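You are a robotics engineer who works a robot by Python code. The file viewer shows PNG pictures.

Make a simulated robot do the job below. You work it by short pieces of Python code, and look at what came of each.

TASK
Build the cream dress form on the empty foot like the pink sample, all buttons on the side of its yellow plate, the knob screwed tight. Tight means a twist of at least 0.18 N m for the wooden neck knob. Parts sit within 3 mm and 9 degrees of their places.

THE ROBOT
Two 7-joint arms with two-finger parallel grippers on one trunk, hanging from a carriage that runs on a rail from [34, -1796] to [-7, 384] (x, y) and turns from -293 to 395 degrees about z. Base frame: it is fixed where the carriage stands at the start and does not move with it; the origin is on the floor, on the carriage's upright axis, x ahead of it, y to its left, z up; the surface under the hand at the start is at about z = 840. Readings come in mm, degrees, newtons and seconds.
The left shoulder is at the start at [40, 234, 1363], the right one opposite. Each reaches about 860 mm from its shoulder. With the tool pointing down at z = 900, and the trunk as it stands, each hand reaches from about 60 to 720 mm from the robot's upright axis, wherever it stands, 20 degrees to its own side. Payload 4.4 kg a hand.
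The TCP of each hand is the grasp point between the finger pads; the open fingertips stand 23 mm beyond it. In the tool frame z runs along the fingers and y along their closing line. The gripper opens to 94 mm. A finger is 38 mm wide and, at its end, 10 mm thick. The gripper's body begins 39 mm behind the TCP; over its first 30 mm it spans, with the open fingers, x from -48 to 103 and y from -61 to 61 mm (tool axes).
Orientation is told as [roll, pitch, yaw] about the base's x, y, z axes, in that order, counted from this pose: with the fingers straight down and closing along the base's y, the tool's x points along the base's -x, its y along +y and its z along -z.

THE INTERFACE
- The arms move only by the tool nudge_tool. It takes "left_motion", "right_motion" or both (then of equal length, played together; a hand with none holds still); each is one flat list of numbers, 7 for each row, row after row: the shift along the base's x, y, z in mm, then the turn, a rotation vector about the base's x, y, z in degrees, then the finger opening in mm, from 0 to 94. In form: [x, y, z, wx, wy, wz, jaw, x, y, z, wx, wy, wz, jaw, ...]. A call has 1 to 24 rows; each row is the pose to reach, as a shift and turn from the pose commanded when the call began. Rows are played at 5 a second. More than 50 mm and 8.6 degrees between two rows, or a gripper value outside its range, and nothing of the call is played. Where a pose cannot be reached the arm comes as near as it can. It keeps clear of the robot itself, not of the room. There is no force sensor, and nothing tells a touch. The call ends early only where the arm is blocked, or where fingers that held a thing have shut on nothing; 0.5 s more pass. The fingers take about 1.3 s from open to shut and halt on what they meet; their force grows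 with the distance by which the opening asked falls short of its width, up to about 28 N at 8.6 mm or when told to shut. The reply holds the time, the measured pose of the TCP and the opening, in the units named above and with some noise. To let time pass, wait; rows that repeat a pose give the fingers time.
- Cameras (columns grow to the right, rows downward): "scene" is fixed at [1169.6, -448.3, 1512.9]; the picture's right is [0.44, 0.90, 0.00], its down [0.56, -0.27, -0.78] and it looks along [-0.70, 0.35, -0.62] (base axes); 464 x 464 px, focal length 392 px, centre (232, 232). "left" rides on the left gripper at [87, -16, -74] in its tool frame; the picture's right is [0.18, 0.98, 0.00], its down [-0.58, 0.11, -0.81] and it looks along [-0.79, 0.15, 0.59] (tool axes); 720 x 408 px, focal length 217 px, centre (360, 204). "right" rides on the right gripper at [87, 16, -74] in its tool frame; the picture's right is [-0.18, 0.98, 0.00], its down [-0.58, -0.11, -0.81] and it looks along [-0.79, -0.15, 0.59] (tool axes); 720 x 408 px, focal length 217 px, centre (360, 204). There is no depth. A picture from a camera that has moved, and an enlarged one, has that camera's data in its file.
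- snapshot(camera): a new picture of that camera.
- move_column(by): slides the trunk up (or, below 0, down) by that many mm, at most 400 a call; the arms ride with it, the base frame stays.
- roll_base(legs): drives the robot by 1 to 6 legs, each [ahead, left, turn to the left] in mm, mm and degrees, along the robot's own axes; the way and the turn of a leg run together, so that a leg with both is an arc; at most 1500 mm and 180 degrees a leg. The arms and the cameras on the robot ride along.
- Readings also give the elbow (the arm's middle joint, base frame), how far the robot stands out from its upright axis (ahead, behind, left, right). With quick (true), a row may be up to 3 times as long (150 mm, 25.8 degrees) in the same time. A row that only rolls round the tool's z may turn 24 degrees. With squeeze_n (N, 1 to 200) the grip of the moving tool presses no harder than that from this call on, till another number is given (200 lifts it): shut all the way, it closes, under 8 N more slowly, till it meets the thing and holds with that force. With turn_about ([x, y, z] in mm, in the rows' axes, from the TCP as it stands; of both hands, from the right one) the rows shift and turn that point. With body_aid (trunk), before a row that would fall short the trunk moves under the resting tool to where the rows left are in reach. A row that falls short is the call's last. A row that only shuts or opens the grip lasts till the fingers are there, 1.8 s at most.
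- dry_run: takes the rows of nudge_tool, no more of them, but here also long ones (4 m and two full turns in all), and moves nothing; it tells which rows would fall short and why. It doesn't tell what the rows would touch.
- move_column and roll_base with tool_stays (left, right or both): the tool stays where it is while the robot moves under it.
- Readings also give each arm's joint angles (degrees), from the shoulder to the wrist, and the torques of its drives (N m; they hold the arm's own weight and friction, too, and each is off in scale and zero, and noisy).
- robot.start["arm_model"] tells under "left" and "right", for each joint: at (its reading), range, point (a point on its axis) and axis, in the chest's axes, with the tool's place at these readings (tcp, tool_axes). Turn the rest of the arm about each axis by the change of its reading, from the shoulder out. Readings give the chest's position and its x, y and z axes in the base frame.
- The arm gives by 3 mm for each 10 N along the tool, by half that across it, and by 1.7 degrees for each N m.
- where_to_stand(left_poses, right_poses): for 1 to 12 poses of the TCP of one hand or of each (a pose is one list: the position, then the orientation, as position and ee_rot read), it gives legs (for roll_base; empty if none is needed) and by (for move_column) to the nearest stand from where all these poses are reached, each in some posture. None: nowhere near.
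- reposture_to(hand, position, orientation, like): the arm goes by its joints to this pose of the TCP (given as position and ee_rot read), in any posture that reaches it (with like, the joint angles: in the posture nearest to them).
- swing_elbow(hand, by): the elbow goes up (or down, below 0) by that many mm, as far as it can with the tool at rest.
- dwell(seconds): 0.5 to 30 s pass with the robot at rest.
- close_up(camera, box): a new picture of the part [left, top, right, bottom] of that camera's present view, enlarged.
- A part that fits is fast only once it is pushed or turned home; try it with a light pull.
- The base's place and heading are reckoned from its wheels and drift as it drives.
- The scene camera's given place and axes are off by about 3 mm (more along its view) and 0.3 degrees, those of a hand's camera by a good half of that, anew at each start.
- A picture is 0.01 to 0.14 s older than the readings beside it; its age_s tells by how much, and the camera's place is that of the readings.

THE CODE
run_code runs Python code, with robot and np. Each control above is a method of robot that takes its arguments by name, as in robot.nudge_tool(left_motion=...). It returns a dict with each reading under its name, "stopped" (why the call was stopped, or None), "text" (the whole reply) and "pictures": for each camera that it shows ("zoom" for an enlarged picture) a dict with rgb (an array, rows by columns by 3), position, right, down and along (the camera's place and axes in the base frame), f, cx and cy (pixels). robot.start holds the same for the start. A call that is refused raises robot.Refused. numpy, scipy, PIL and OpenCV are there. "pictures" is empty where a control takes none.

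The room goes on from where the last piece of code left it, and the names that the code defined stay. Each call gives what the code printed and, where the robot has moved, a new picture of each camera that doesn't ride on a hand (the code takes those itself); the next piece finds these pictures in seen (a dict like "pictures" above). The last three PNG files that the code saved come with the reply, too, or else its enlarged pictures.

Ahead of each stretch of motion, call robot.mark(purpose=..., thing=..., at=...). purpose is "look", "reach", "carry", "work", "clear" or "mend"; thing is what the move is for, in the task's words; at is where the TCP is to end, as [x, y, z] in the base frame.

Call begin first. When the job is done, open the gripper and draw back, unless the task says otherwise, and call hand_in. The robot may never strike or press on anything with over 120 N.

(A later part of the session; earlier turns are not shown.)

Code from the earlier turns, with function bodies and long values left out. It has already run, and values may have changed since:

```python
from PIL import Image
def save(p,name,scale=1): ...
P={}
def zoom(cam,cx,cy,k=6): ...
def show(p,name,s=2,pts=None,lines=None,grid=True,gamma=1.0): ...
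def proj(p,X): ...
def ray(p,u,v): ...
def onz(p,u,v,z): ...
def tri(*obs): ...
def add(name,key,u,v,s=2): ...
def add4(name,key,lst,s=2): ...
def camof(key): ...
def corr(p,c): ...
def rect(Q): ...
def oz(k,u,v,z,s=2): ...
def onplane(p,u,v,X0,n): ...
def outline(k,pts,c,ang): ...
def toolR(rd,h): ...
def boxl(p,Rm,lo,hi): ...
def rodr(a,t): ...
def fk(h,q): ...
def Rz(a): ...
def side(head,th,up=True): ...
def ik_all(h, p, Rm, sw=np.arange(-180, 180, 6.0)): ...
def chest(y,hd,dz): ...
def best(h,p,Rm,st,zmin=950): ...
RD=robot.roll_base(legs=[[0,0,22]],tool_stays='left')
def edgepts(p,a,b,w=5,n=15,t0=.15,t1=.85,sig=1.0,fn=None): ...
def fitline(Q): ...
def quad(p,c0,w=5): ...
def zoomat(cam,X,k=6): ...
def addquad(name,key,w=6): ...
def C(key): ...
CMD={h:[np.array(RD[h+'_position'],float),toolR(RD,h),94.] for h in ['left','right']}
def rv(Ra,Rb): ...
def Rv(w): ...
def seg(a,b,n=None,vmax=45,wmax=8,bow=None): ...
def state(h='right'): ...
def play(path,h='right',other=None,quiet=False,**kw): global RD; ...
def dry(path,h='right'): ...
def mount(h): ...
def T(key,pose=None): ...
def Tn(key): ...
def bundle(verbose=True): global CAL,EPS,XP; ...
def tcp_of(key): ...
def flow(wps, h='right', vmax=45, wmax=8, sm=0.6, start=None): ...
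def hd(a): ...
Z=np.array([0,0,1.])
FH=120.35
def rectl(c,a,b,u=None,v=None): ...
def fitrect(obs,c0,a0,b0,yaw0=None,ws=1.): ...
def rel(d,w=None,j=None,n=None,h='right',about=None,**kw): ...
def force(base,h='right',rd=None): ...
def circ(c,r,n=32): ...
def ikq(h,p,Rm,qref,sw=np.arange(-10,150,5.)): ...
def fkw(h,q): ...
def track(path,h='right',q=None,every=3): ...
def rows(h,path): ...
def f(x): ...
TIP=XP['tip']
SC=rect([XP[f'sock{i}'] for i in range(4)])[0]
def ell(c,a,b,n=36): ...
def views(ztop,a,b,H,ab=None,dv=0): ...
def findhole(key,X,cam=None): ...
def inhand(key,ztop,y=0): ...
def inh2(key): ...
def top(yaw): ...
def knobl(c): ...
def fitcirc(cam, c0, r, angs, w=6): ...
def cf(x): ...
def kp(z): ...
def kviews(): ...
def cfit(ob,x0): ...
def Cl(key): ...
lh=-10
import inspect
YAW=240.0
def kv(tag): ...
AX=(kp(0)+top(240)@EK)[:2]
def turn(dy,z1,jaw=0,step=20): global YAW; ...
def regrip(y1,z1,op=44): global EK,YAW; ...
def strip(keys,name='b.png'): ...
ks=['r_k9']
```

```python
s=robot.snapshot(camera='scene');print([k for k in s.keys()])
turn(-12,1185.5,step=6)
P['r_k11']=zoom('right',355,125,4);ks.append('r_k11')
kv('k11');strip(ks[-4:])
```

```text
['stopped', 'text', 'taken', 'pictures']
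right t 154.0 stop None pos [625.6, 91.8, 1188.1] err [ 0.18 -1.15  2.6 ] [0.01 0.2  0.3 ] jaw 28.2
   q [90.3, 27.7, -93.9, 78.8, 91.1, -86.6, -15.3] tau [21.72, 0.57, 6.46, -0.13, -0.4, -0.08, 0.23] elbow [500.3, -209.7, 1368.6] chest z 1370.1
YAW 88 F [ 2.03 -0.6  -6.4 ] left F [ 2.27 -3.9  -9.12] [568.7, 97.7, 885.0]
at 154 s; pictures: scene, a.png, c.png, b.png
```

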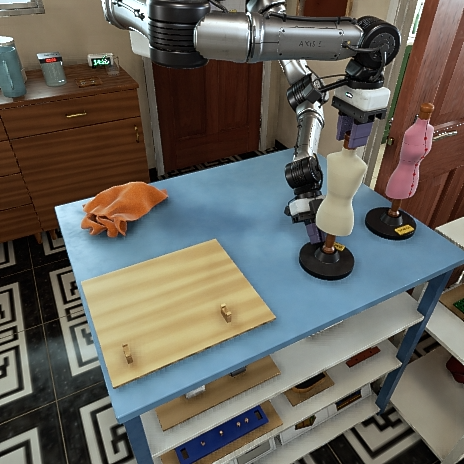

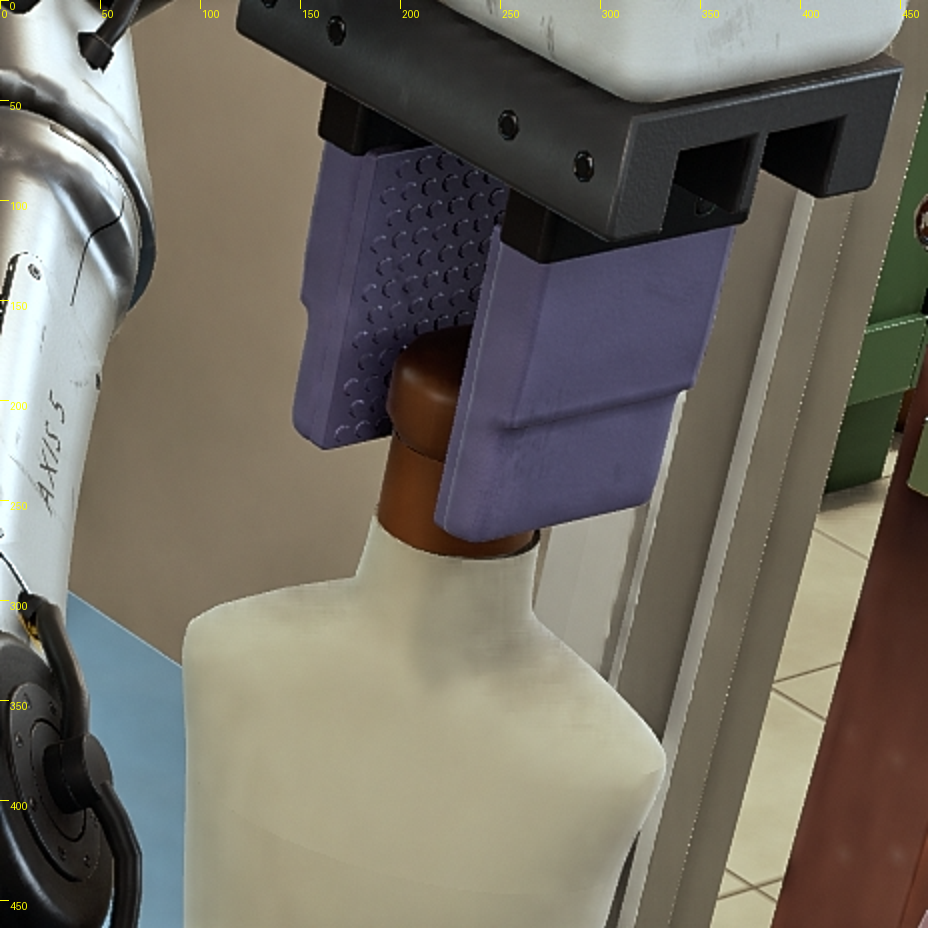

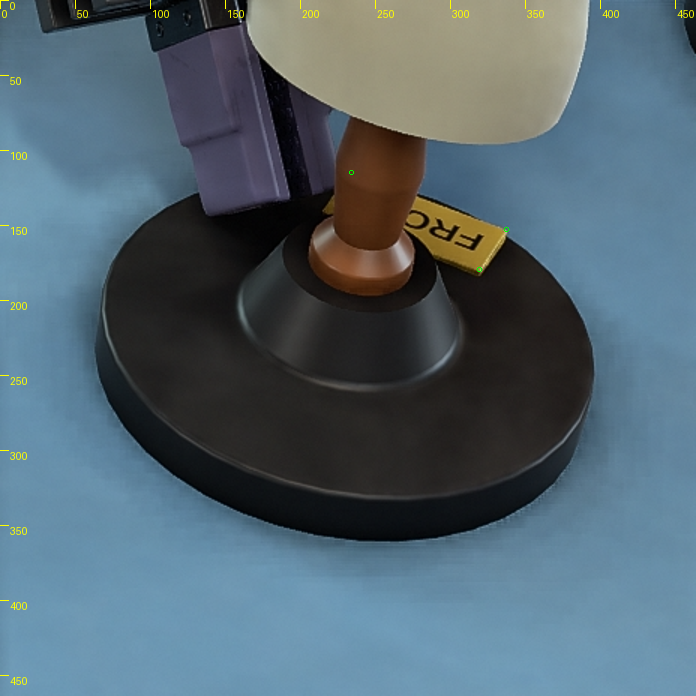

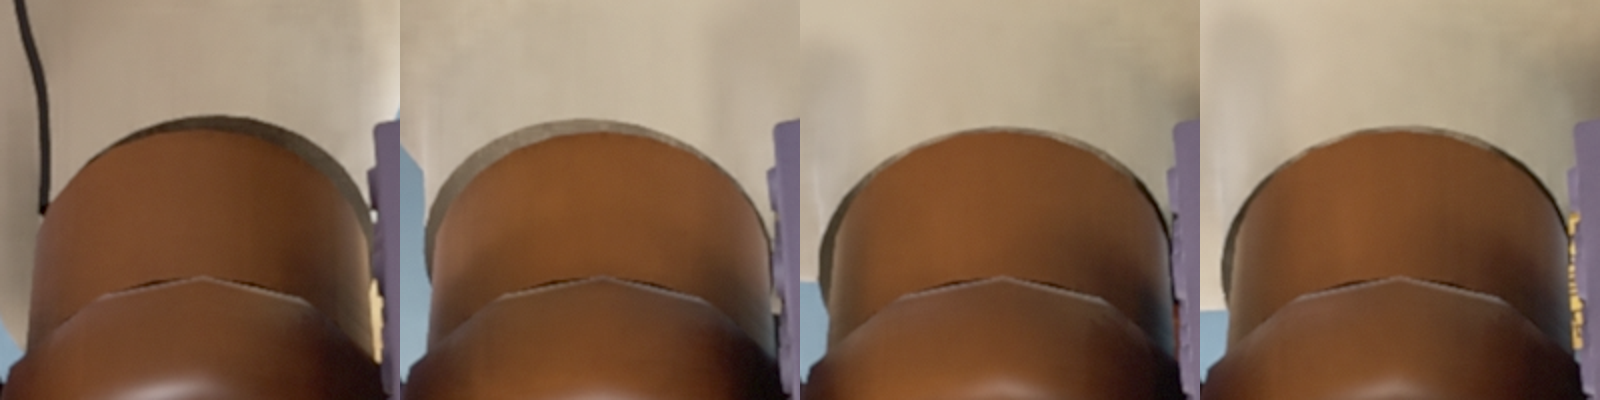

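```python
turn(-15,1185.5,step=7.5)
P['r_k12']=zoom('right',355,125,4);ks.append('r_k12')
kv('k12');strip(ks[-4:])
```

```text
right t 154.7 stop None pos [625.4, 91.7, 1187.9] err [-0.02 -1.25  2.4 ] [ 0.1  -0.03  0.4 ] jaw 28.3
   q [91.2, 27.8, -94.9, 79.0, 91.9, -85.9, -0.4] tau [21.57, 0.41, 7.43, 0.01, -0.18, 0.04, 0.3] elbow [499.8, -212.8, 1372.5] chest z 1366.2
YAW 73 F [ 1.22  0.38 -5.05] left F [ 1.4  -2.79 -8.39] [568.8, 97.7, 885.0]
at 155 s; pictures: scene, a.png, c.png, b.png
```

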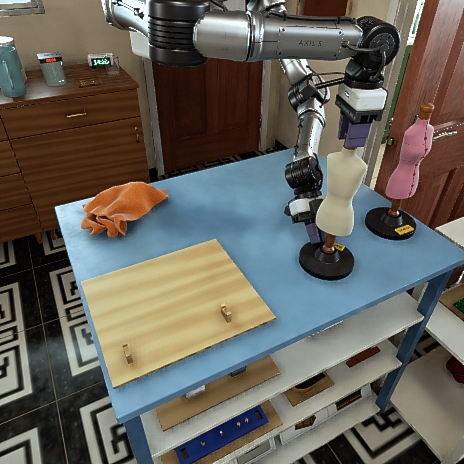

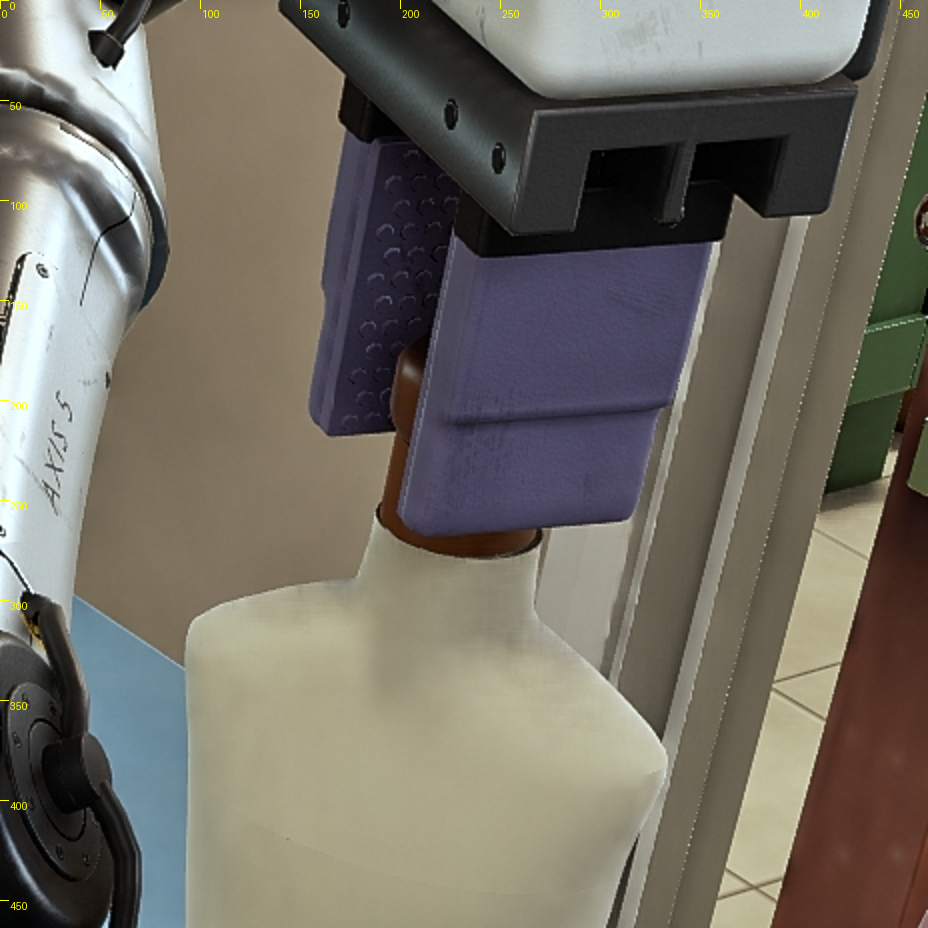

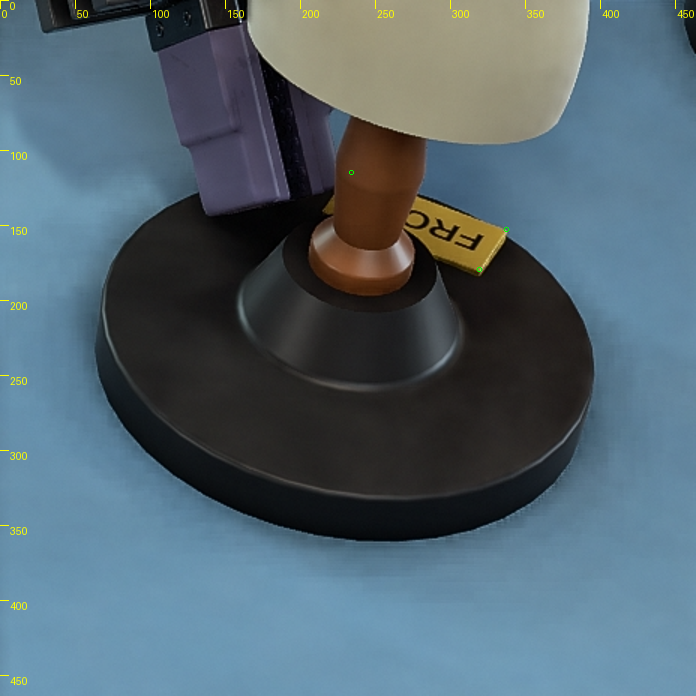

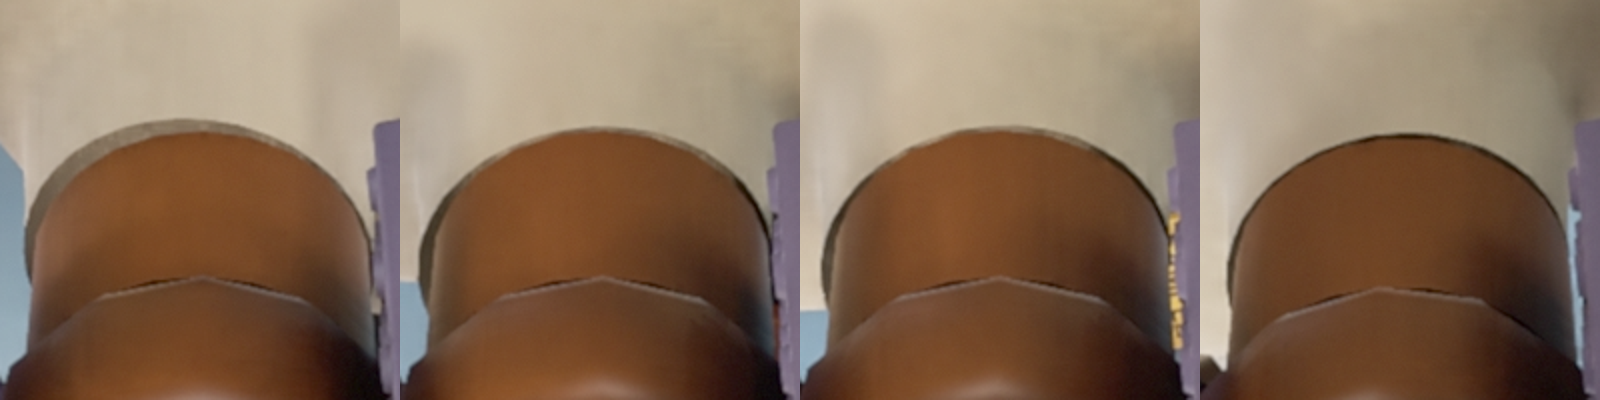

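```python
Rr=top(YAW);pr=CMD['right'][0].copy();pL=CMD['left'][0].copy();RL=CMD['left'][1]
r0=[pr,Rr,56]
rp=flow([[pr+Z*55,Rr,70,22],[pr+Z*80+np.array([-20,-15,0]),Rr,80,35],[np.array([520,-10,1275.]),Rr,80,40]],'right',start=r0)
lp=flow([[pL+Z*18-hd(lh)*6,RL,4,14],[pL+Z*70-hd(lh)*60,RL,40,32],[np.array([470,140,1010.]),side(-8,52,up=False),80,35]],'left')
print(len(rp),len(lp))
n=max(len(rp),len(lp));rp+= [rp[-1]]*(n-len(rp));lp+=[lp[-1]]*(n-len(lp))
rp=[r0]+rp;lp=[list(CMD['left'])]+lp
for a,b in zip(rp,lp): print(a[0],round(a[2]),b[0],round(b[2]))
print(robot.dry_run(right_motion=rows('right',rp),left_motion=rows('left',lp))['text'])
```

```text
7 6
[ 625.42   92.95 1185.5 ] 56 [567.99  97.53 881.5 ] 4
[ 625.42   92.95 1206.19] 61 [561.76  98.63 895.51] 6
[ 623.81   91.74 1227.11] 67 [546.66 101.3  913.84] 15
[ 615.08   84.69 1247.55] 73 [526.1  105.52 935.17] 29
[ 596.8    67.96 1261.93] 78 [505.75 113.59 958.71] 45
[ 572.27   43.82 1269.18] 80 [487.35 125.71 983.91] 62
[ 546.14   16.91 1272.09] 80 [ 470.  140. 1010.] 80
[ 520.  -10. 1275.] 80 [ 470.  140. 1010.] 80
every row is in reach
at 155 s; pictures: scene
```

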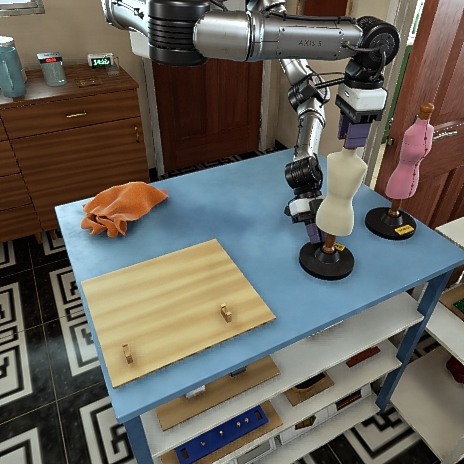

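```python
robot.mark(purpose='clear',thing='wooden neck knob',at=[520.,-10.,1275.])
l1=[pL+Z*7-hd(lh)*2,RL,4]
lp=[list(CMD['left']),l1]+flow([[pL+Z*24-hd(lh)*20,RL,8,24],[pL+Z*70-hd(lh)*66,RL,40,34],[np.array([470,140,1010.]),side(-8,52,up=False),80,36]],'left',start=l1)
print(len(rp),len(lp))
n=max(len(rp),len(lp));rp+= [rp[-1]]*(n-len(rp));lp+=[lp[-1]]*(n-len(lp))
play(rp,other=lp);state('left')
P['s_e0']=zoomat('scene',[624,93,1015],2.6);P['l_e0']=robot.snapshot(camera='left')['pictures']['left'];P['r_e0']=robot.snapshot(camera='right')['pictures']['right']
show(C('s_e0'),'a.png',2,pts=[XP['plate0'],XP['plate1'],XP['plate2']]);show(P['l_e0'],'b.png',1.5);show(P['r_e0'],'c.png',1.5)
```

```text
8 7
right t 157.2 stop None pos [519.5, -12.1, 1278.4] err [-0.5 -2.1  3.4] [-0.06 -0.19 -0.2 ] jaw 78.6
   q [99.9, 46.9, -90.5, 112.1, 98.6, -93.7, 14.6] tau [18.79, -1.45, 8.94, -0.45, 0.03, -0.1, 0.02] elbow [470.7, -336.7, 1415.9] chest z 1366.6
left t 157.2 stop None pos [470.3, 141.0, 1012.0] err [0.3 1.  2. ] [ 0.3  -0.14 -0.05] jaw 80.2
   q [44.7, 17.0, -74.3, 102.9, 19.6, -72.1, 48.8] tau [11.99, -3.44, 7.28, 5.64, -0.22, 0.26, 0.06] elbow [165.0, 407.0, 1112.4] chest z 1366.6
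at 157 s; pictures: scene, a.png, b.png, c.png
```

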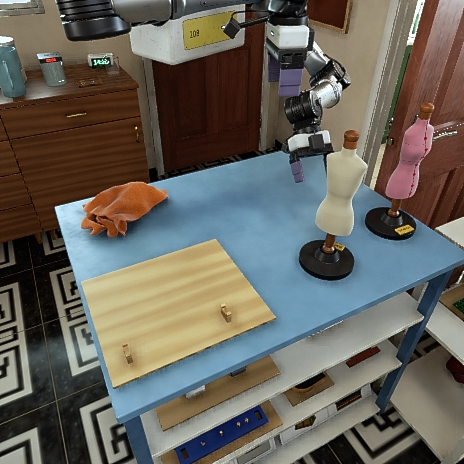

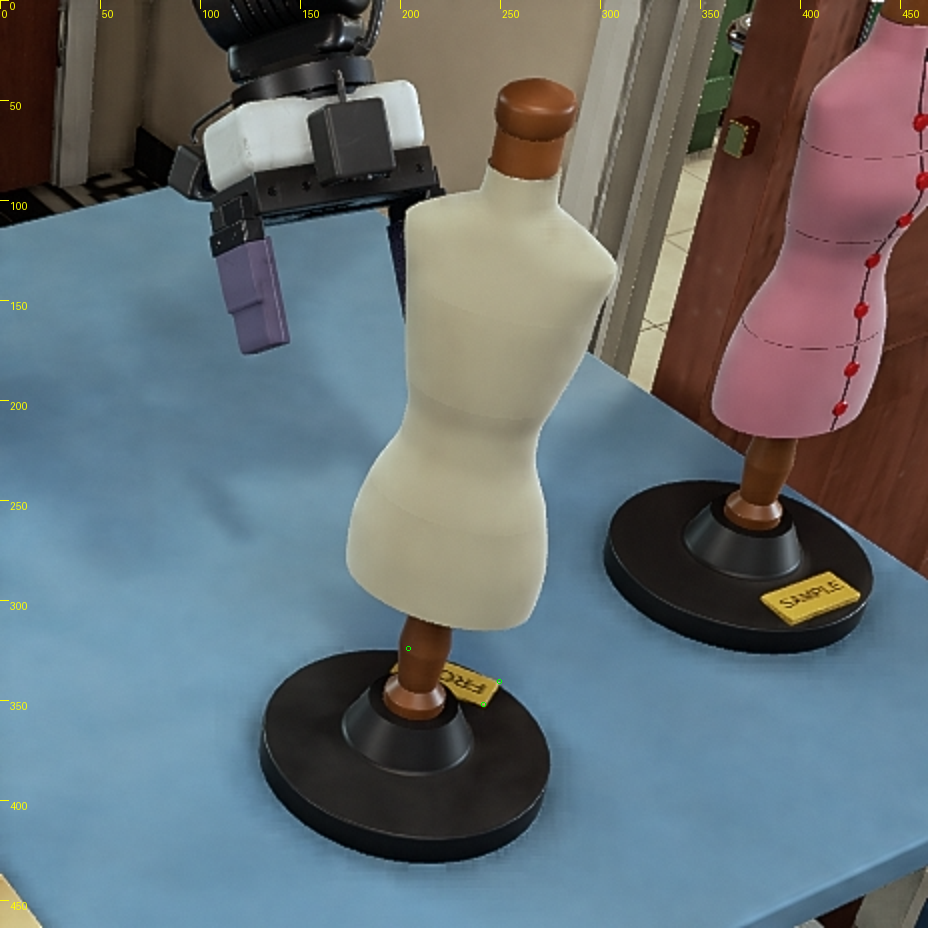

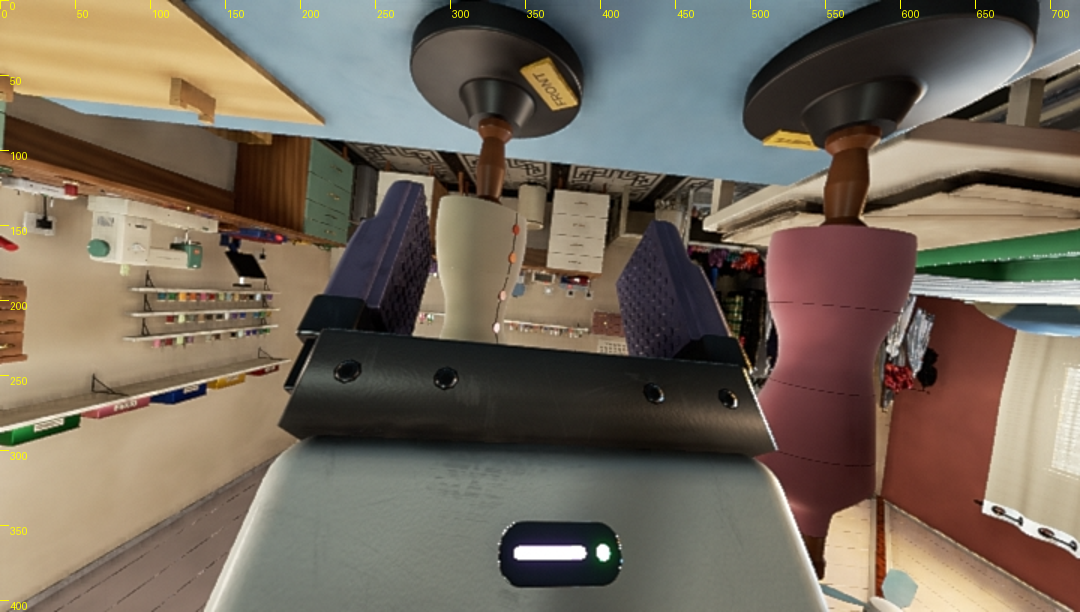

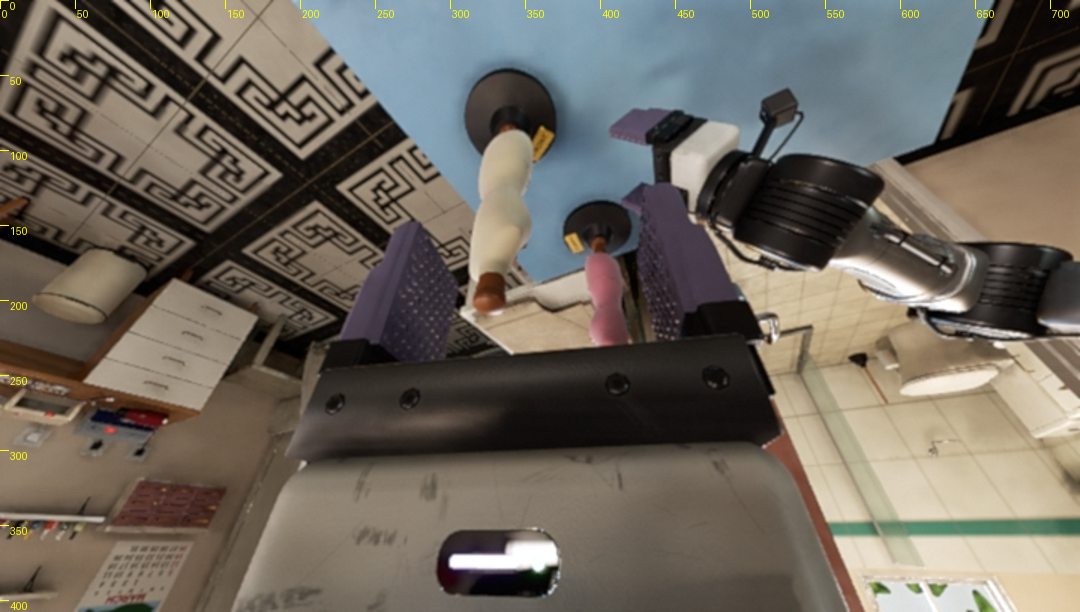

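```python
P['s_e1']=zoomat('scene',TIP,6);P['l_e1']=zoom('left',335,125,1.8);P['r_e1']=zoom('right',338,130,2.2)
print(SC,FH)
ax=lambda z:np.array([SC[0],SC[1],z])
L=[circ(ax(1156),12.5),circ(ax(1174),13.5),circ(ax(881),13)]
show(C('s_e1'),'a.png',2,lines=L[:2])
show(C('l_e1'),'b.png',2,lines=[[ax(z)+hd(FH)*r for z,r in ((860,45),(860,75))],[ax(z)+hd(FH)*38 for z in (940,1040)],L[2]])
show(C('r_e1'),'c.png',2,lines=L)
```

```text
[624.13  92.64 880.96] 120.35
at 157 s; pictures: a.png, b.png, c.png
```

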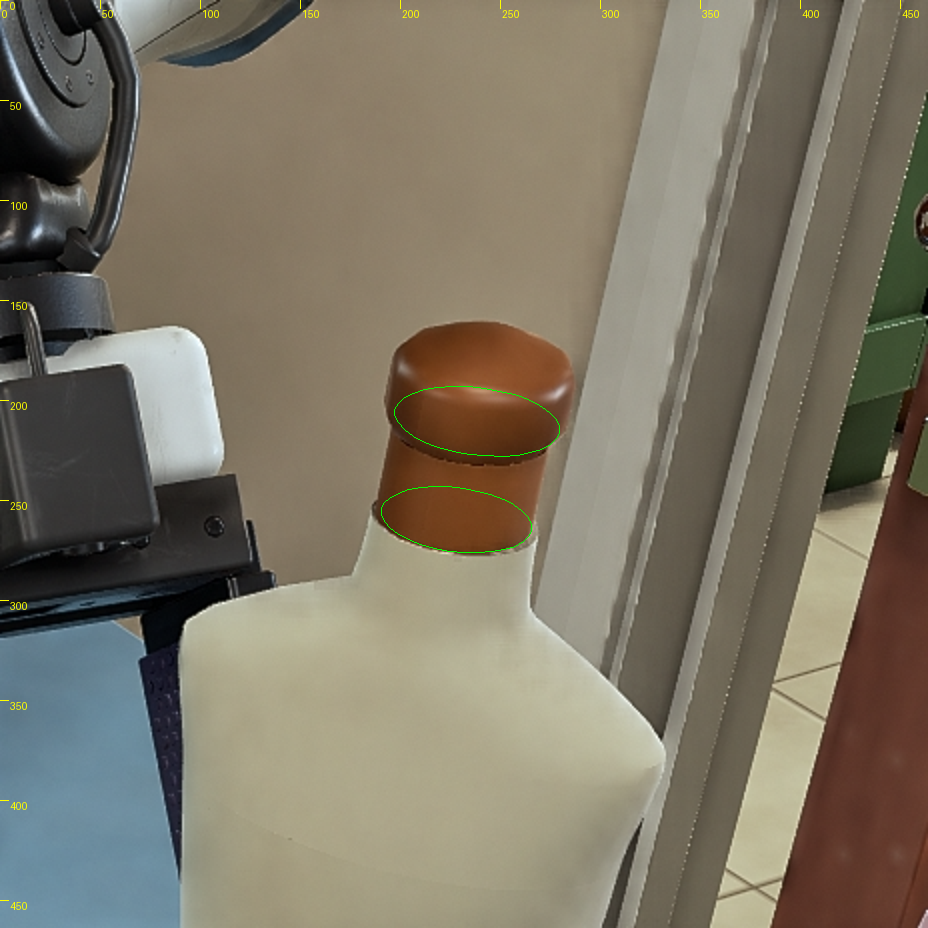

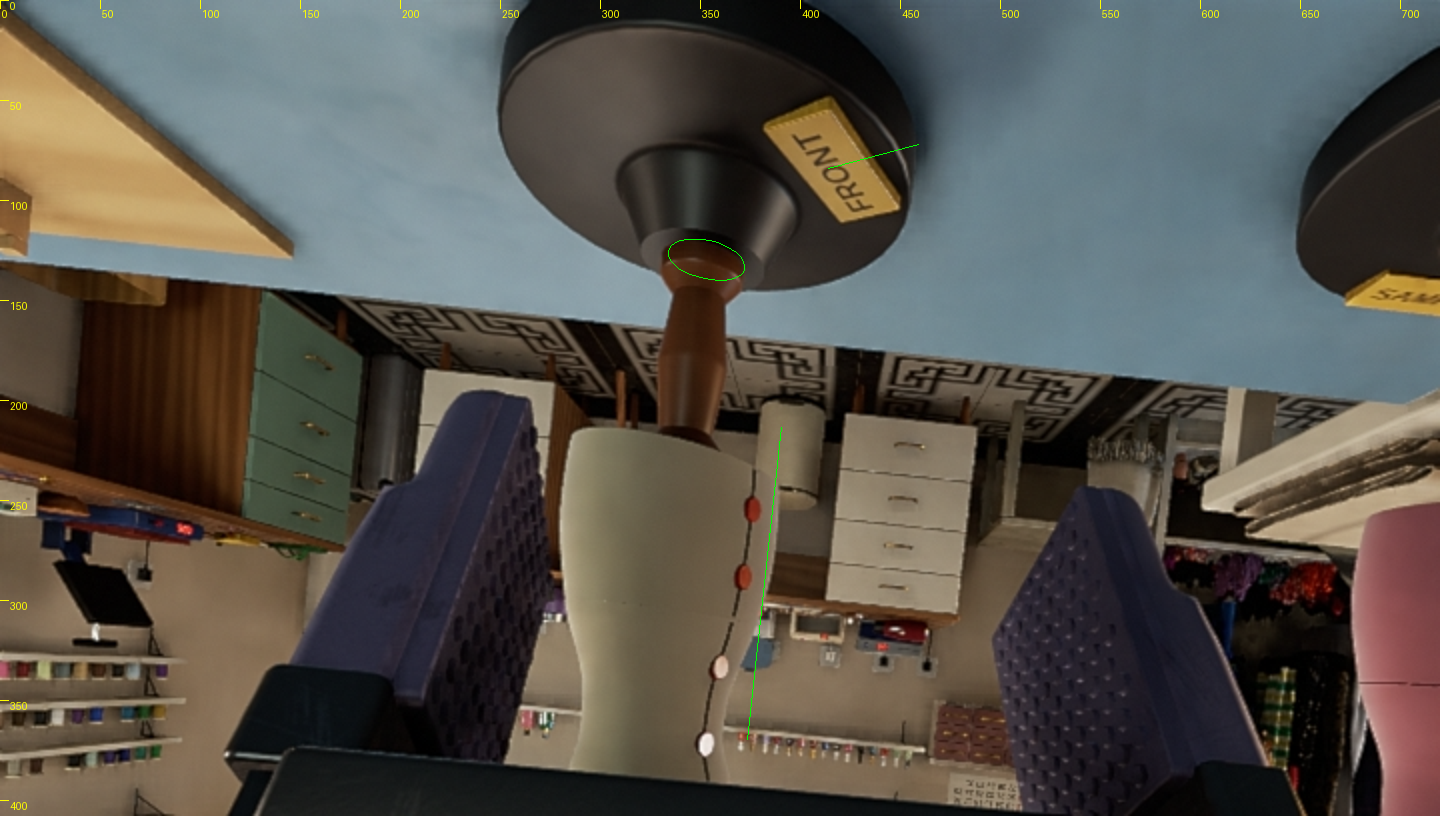

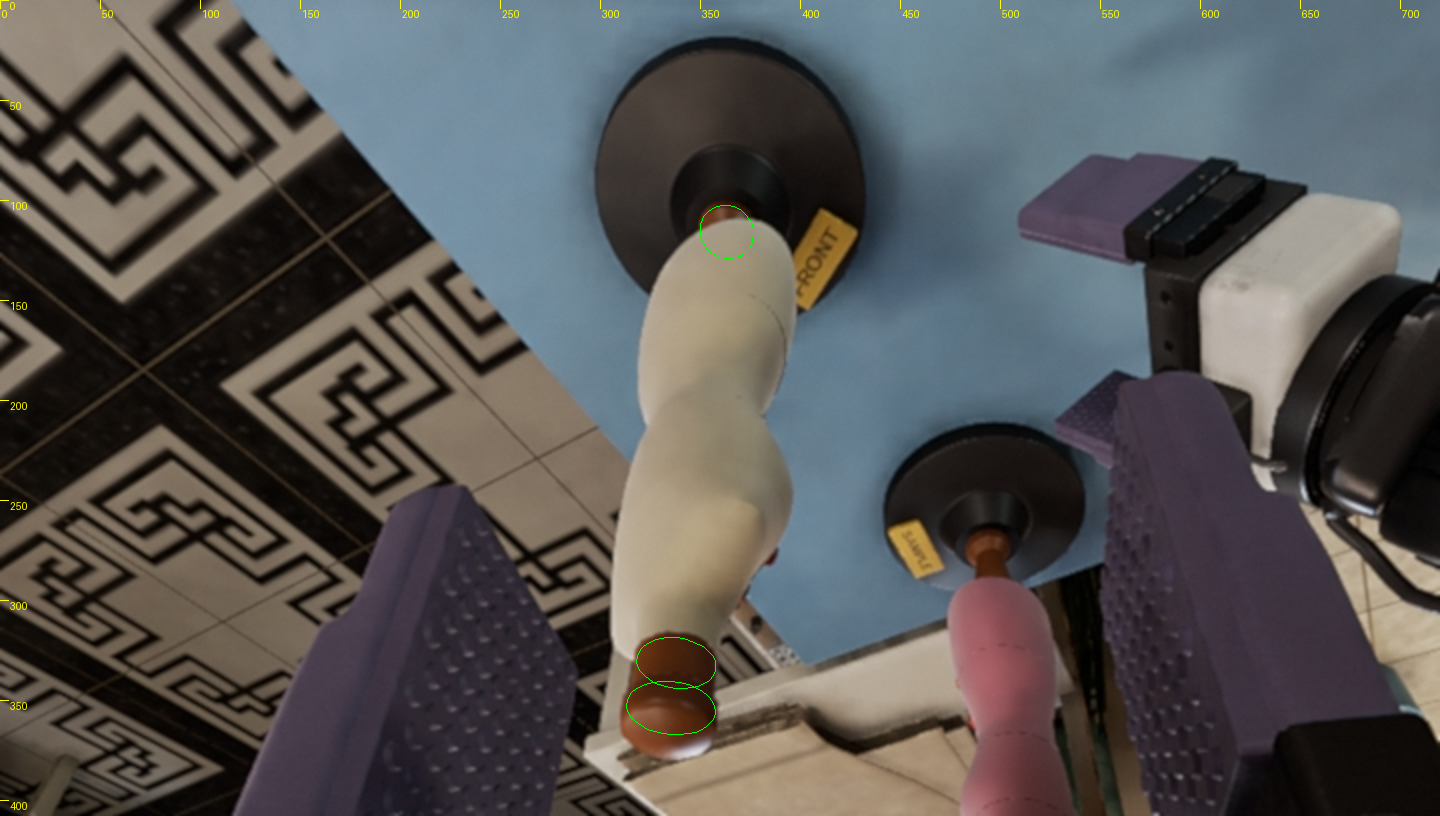

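```python
from scipy.optimize import least_squares
P['s_e2']=zoomat('scene',[624,93,945],6)
c=C('s_e2');a=c['rgb'].astype(float)
cream=(a[...,0]>a[...,2]+8)&(a[...,1]>0.88*a[...,0])&(a[...,0]>90)&(a[...,2]>0.6*a[...,0])
from scipy import ndimage as ni
lab,nn=ni.label(ni.binary_opening(cream,iterations=2));m=lab==np.argmax(np.bincount(lab.ravel())[1:])+1
cols=np.where(m.any(0))[0];pts=np.array([[u+.5,np.where(m[:,u])[0].max()+1] for u in cols[8:-18:3]])
cl=C('l_e1');ptsl=np.array([[290,214.2],[300,213.8],[320,215],[340,219],[360,226],[377,233]])
def res(x):
    r=[]
    for cam,pp in ((c,pts),(cl,ptsl)):
        t=np.linspace(0,2*np.pi,1440);E=np.array([SC[0],SC[1],x[0]])+x[4]*hd(x[1])+np.outer(np.cos(t)*x[2],hd(x[1]-90))+np.outer(np.sin(t)*x[3],hd(x[1]))
        d=E-np.array(cam['position']);zz=d@np.array(cam['along']);uv=np.c_[cam['cx']+cam['f']*(d@np.array(cam['right']))/zz,cam['cy']+cam['f']*(d@np.array(cam['down']))/zz]
        r+=list(np.linalg.norm(pp[:,None]-uv[None],axis=2).min(1))
    return np.array(r+[x[4]*0.5])
o=least_squares(res,[945,120,45,32,0],diff_step=None,loss='soft_l1');print(o.x,np.abs(o.fun).mean())
s1=C('s_e1');A=onz(s1,92,313,1126) if len(inspect.signature(onz).parameters)==4 else onz(s1,(92,313),1126);Bq=onz(s1,331,378,1126) if len(inspect.signature(onz).parameters)==4 else onz(s1,(331,378),1126)
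print(A,Bq,np.degrees(np.arctan2(*(Bq-A)[1::-1]))+90)
x=o.x;t=np.linspace(0,2*np.pi,100)
show(c,'a.png',2,lines=[np.array([SC[0],SC[1],x[0]])+x[4]*hd(x[1])+np.outer(np.cos(t)*x[2],hd(x[1]-90))+np.outer(np.sin(t)*x[3],hd(x[1]))])
```

```text
[952.86 116.83  44.33  33.9    2.49] 0.9581210725251268
[ 590.42   66.83 1126.  ] [ 664.01  111.05 1126.  ] 120.99899909679172
at 157 s; pictures: a.png
```

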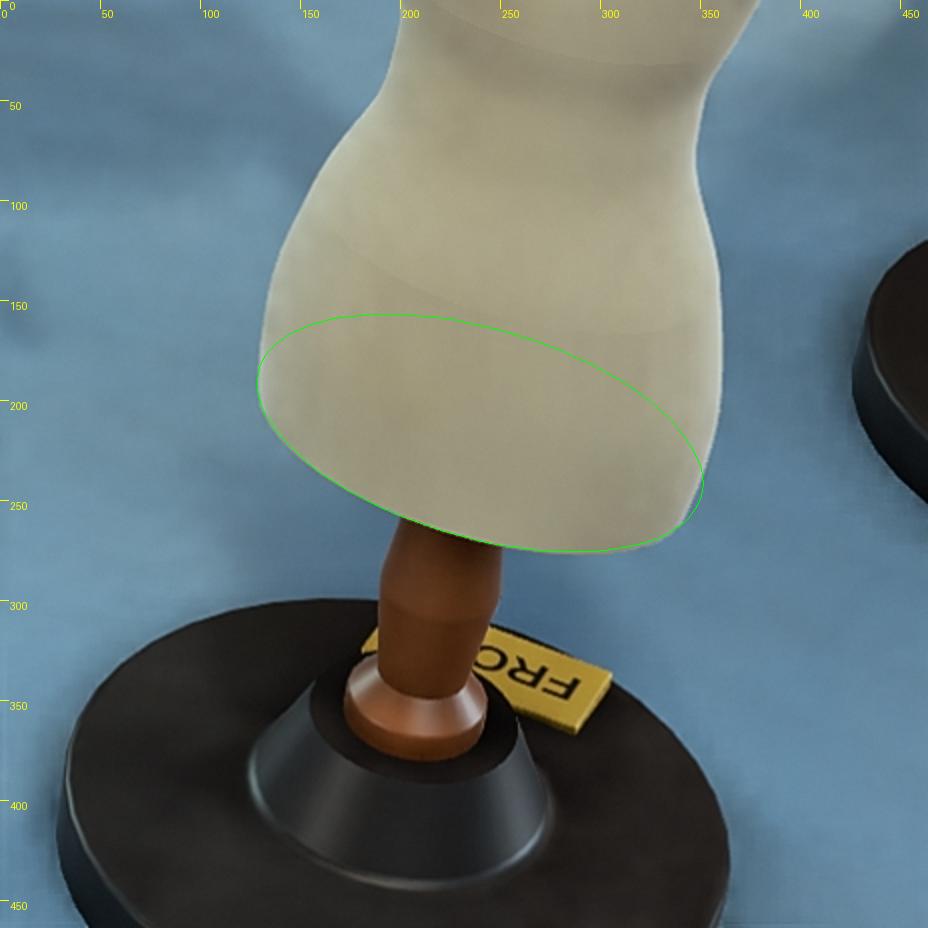

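Request:
hand_in()

```text
Handed in.
```

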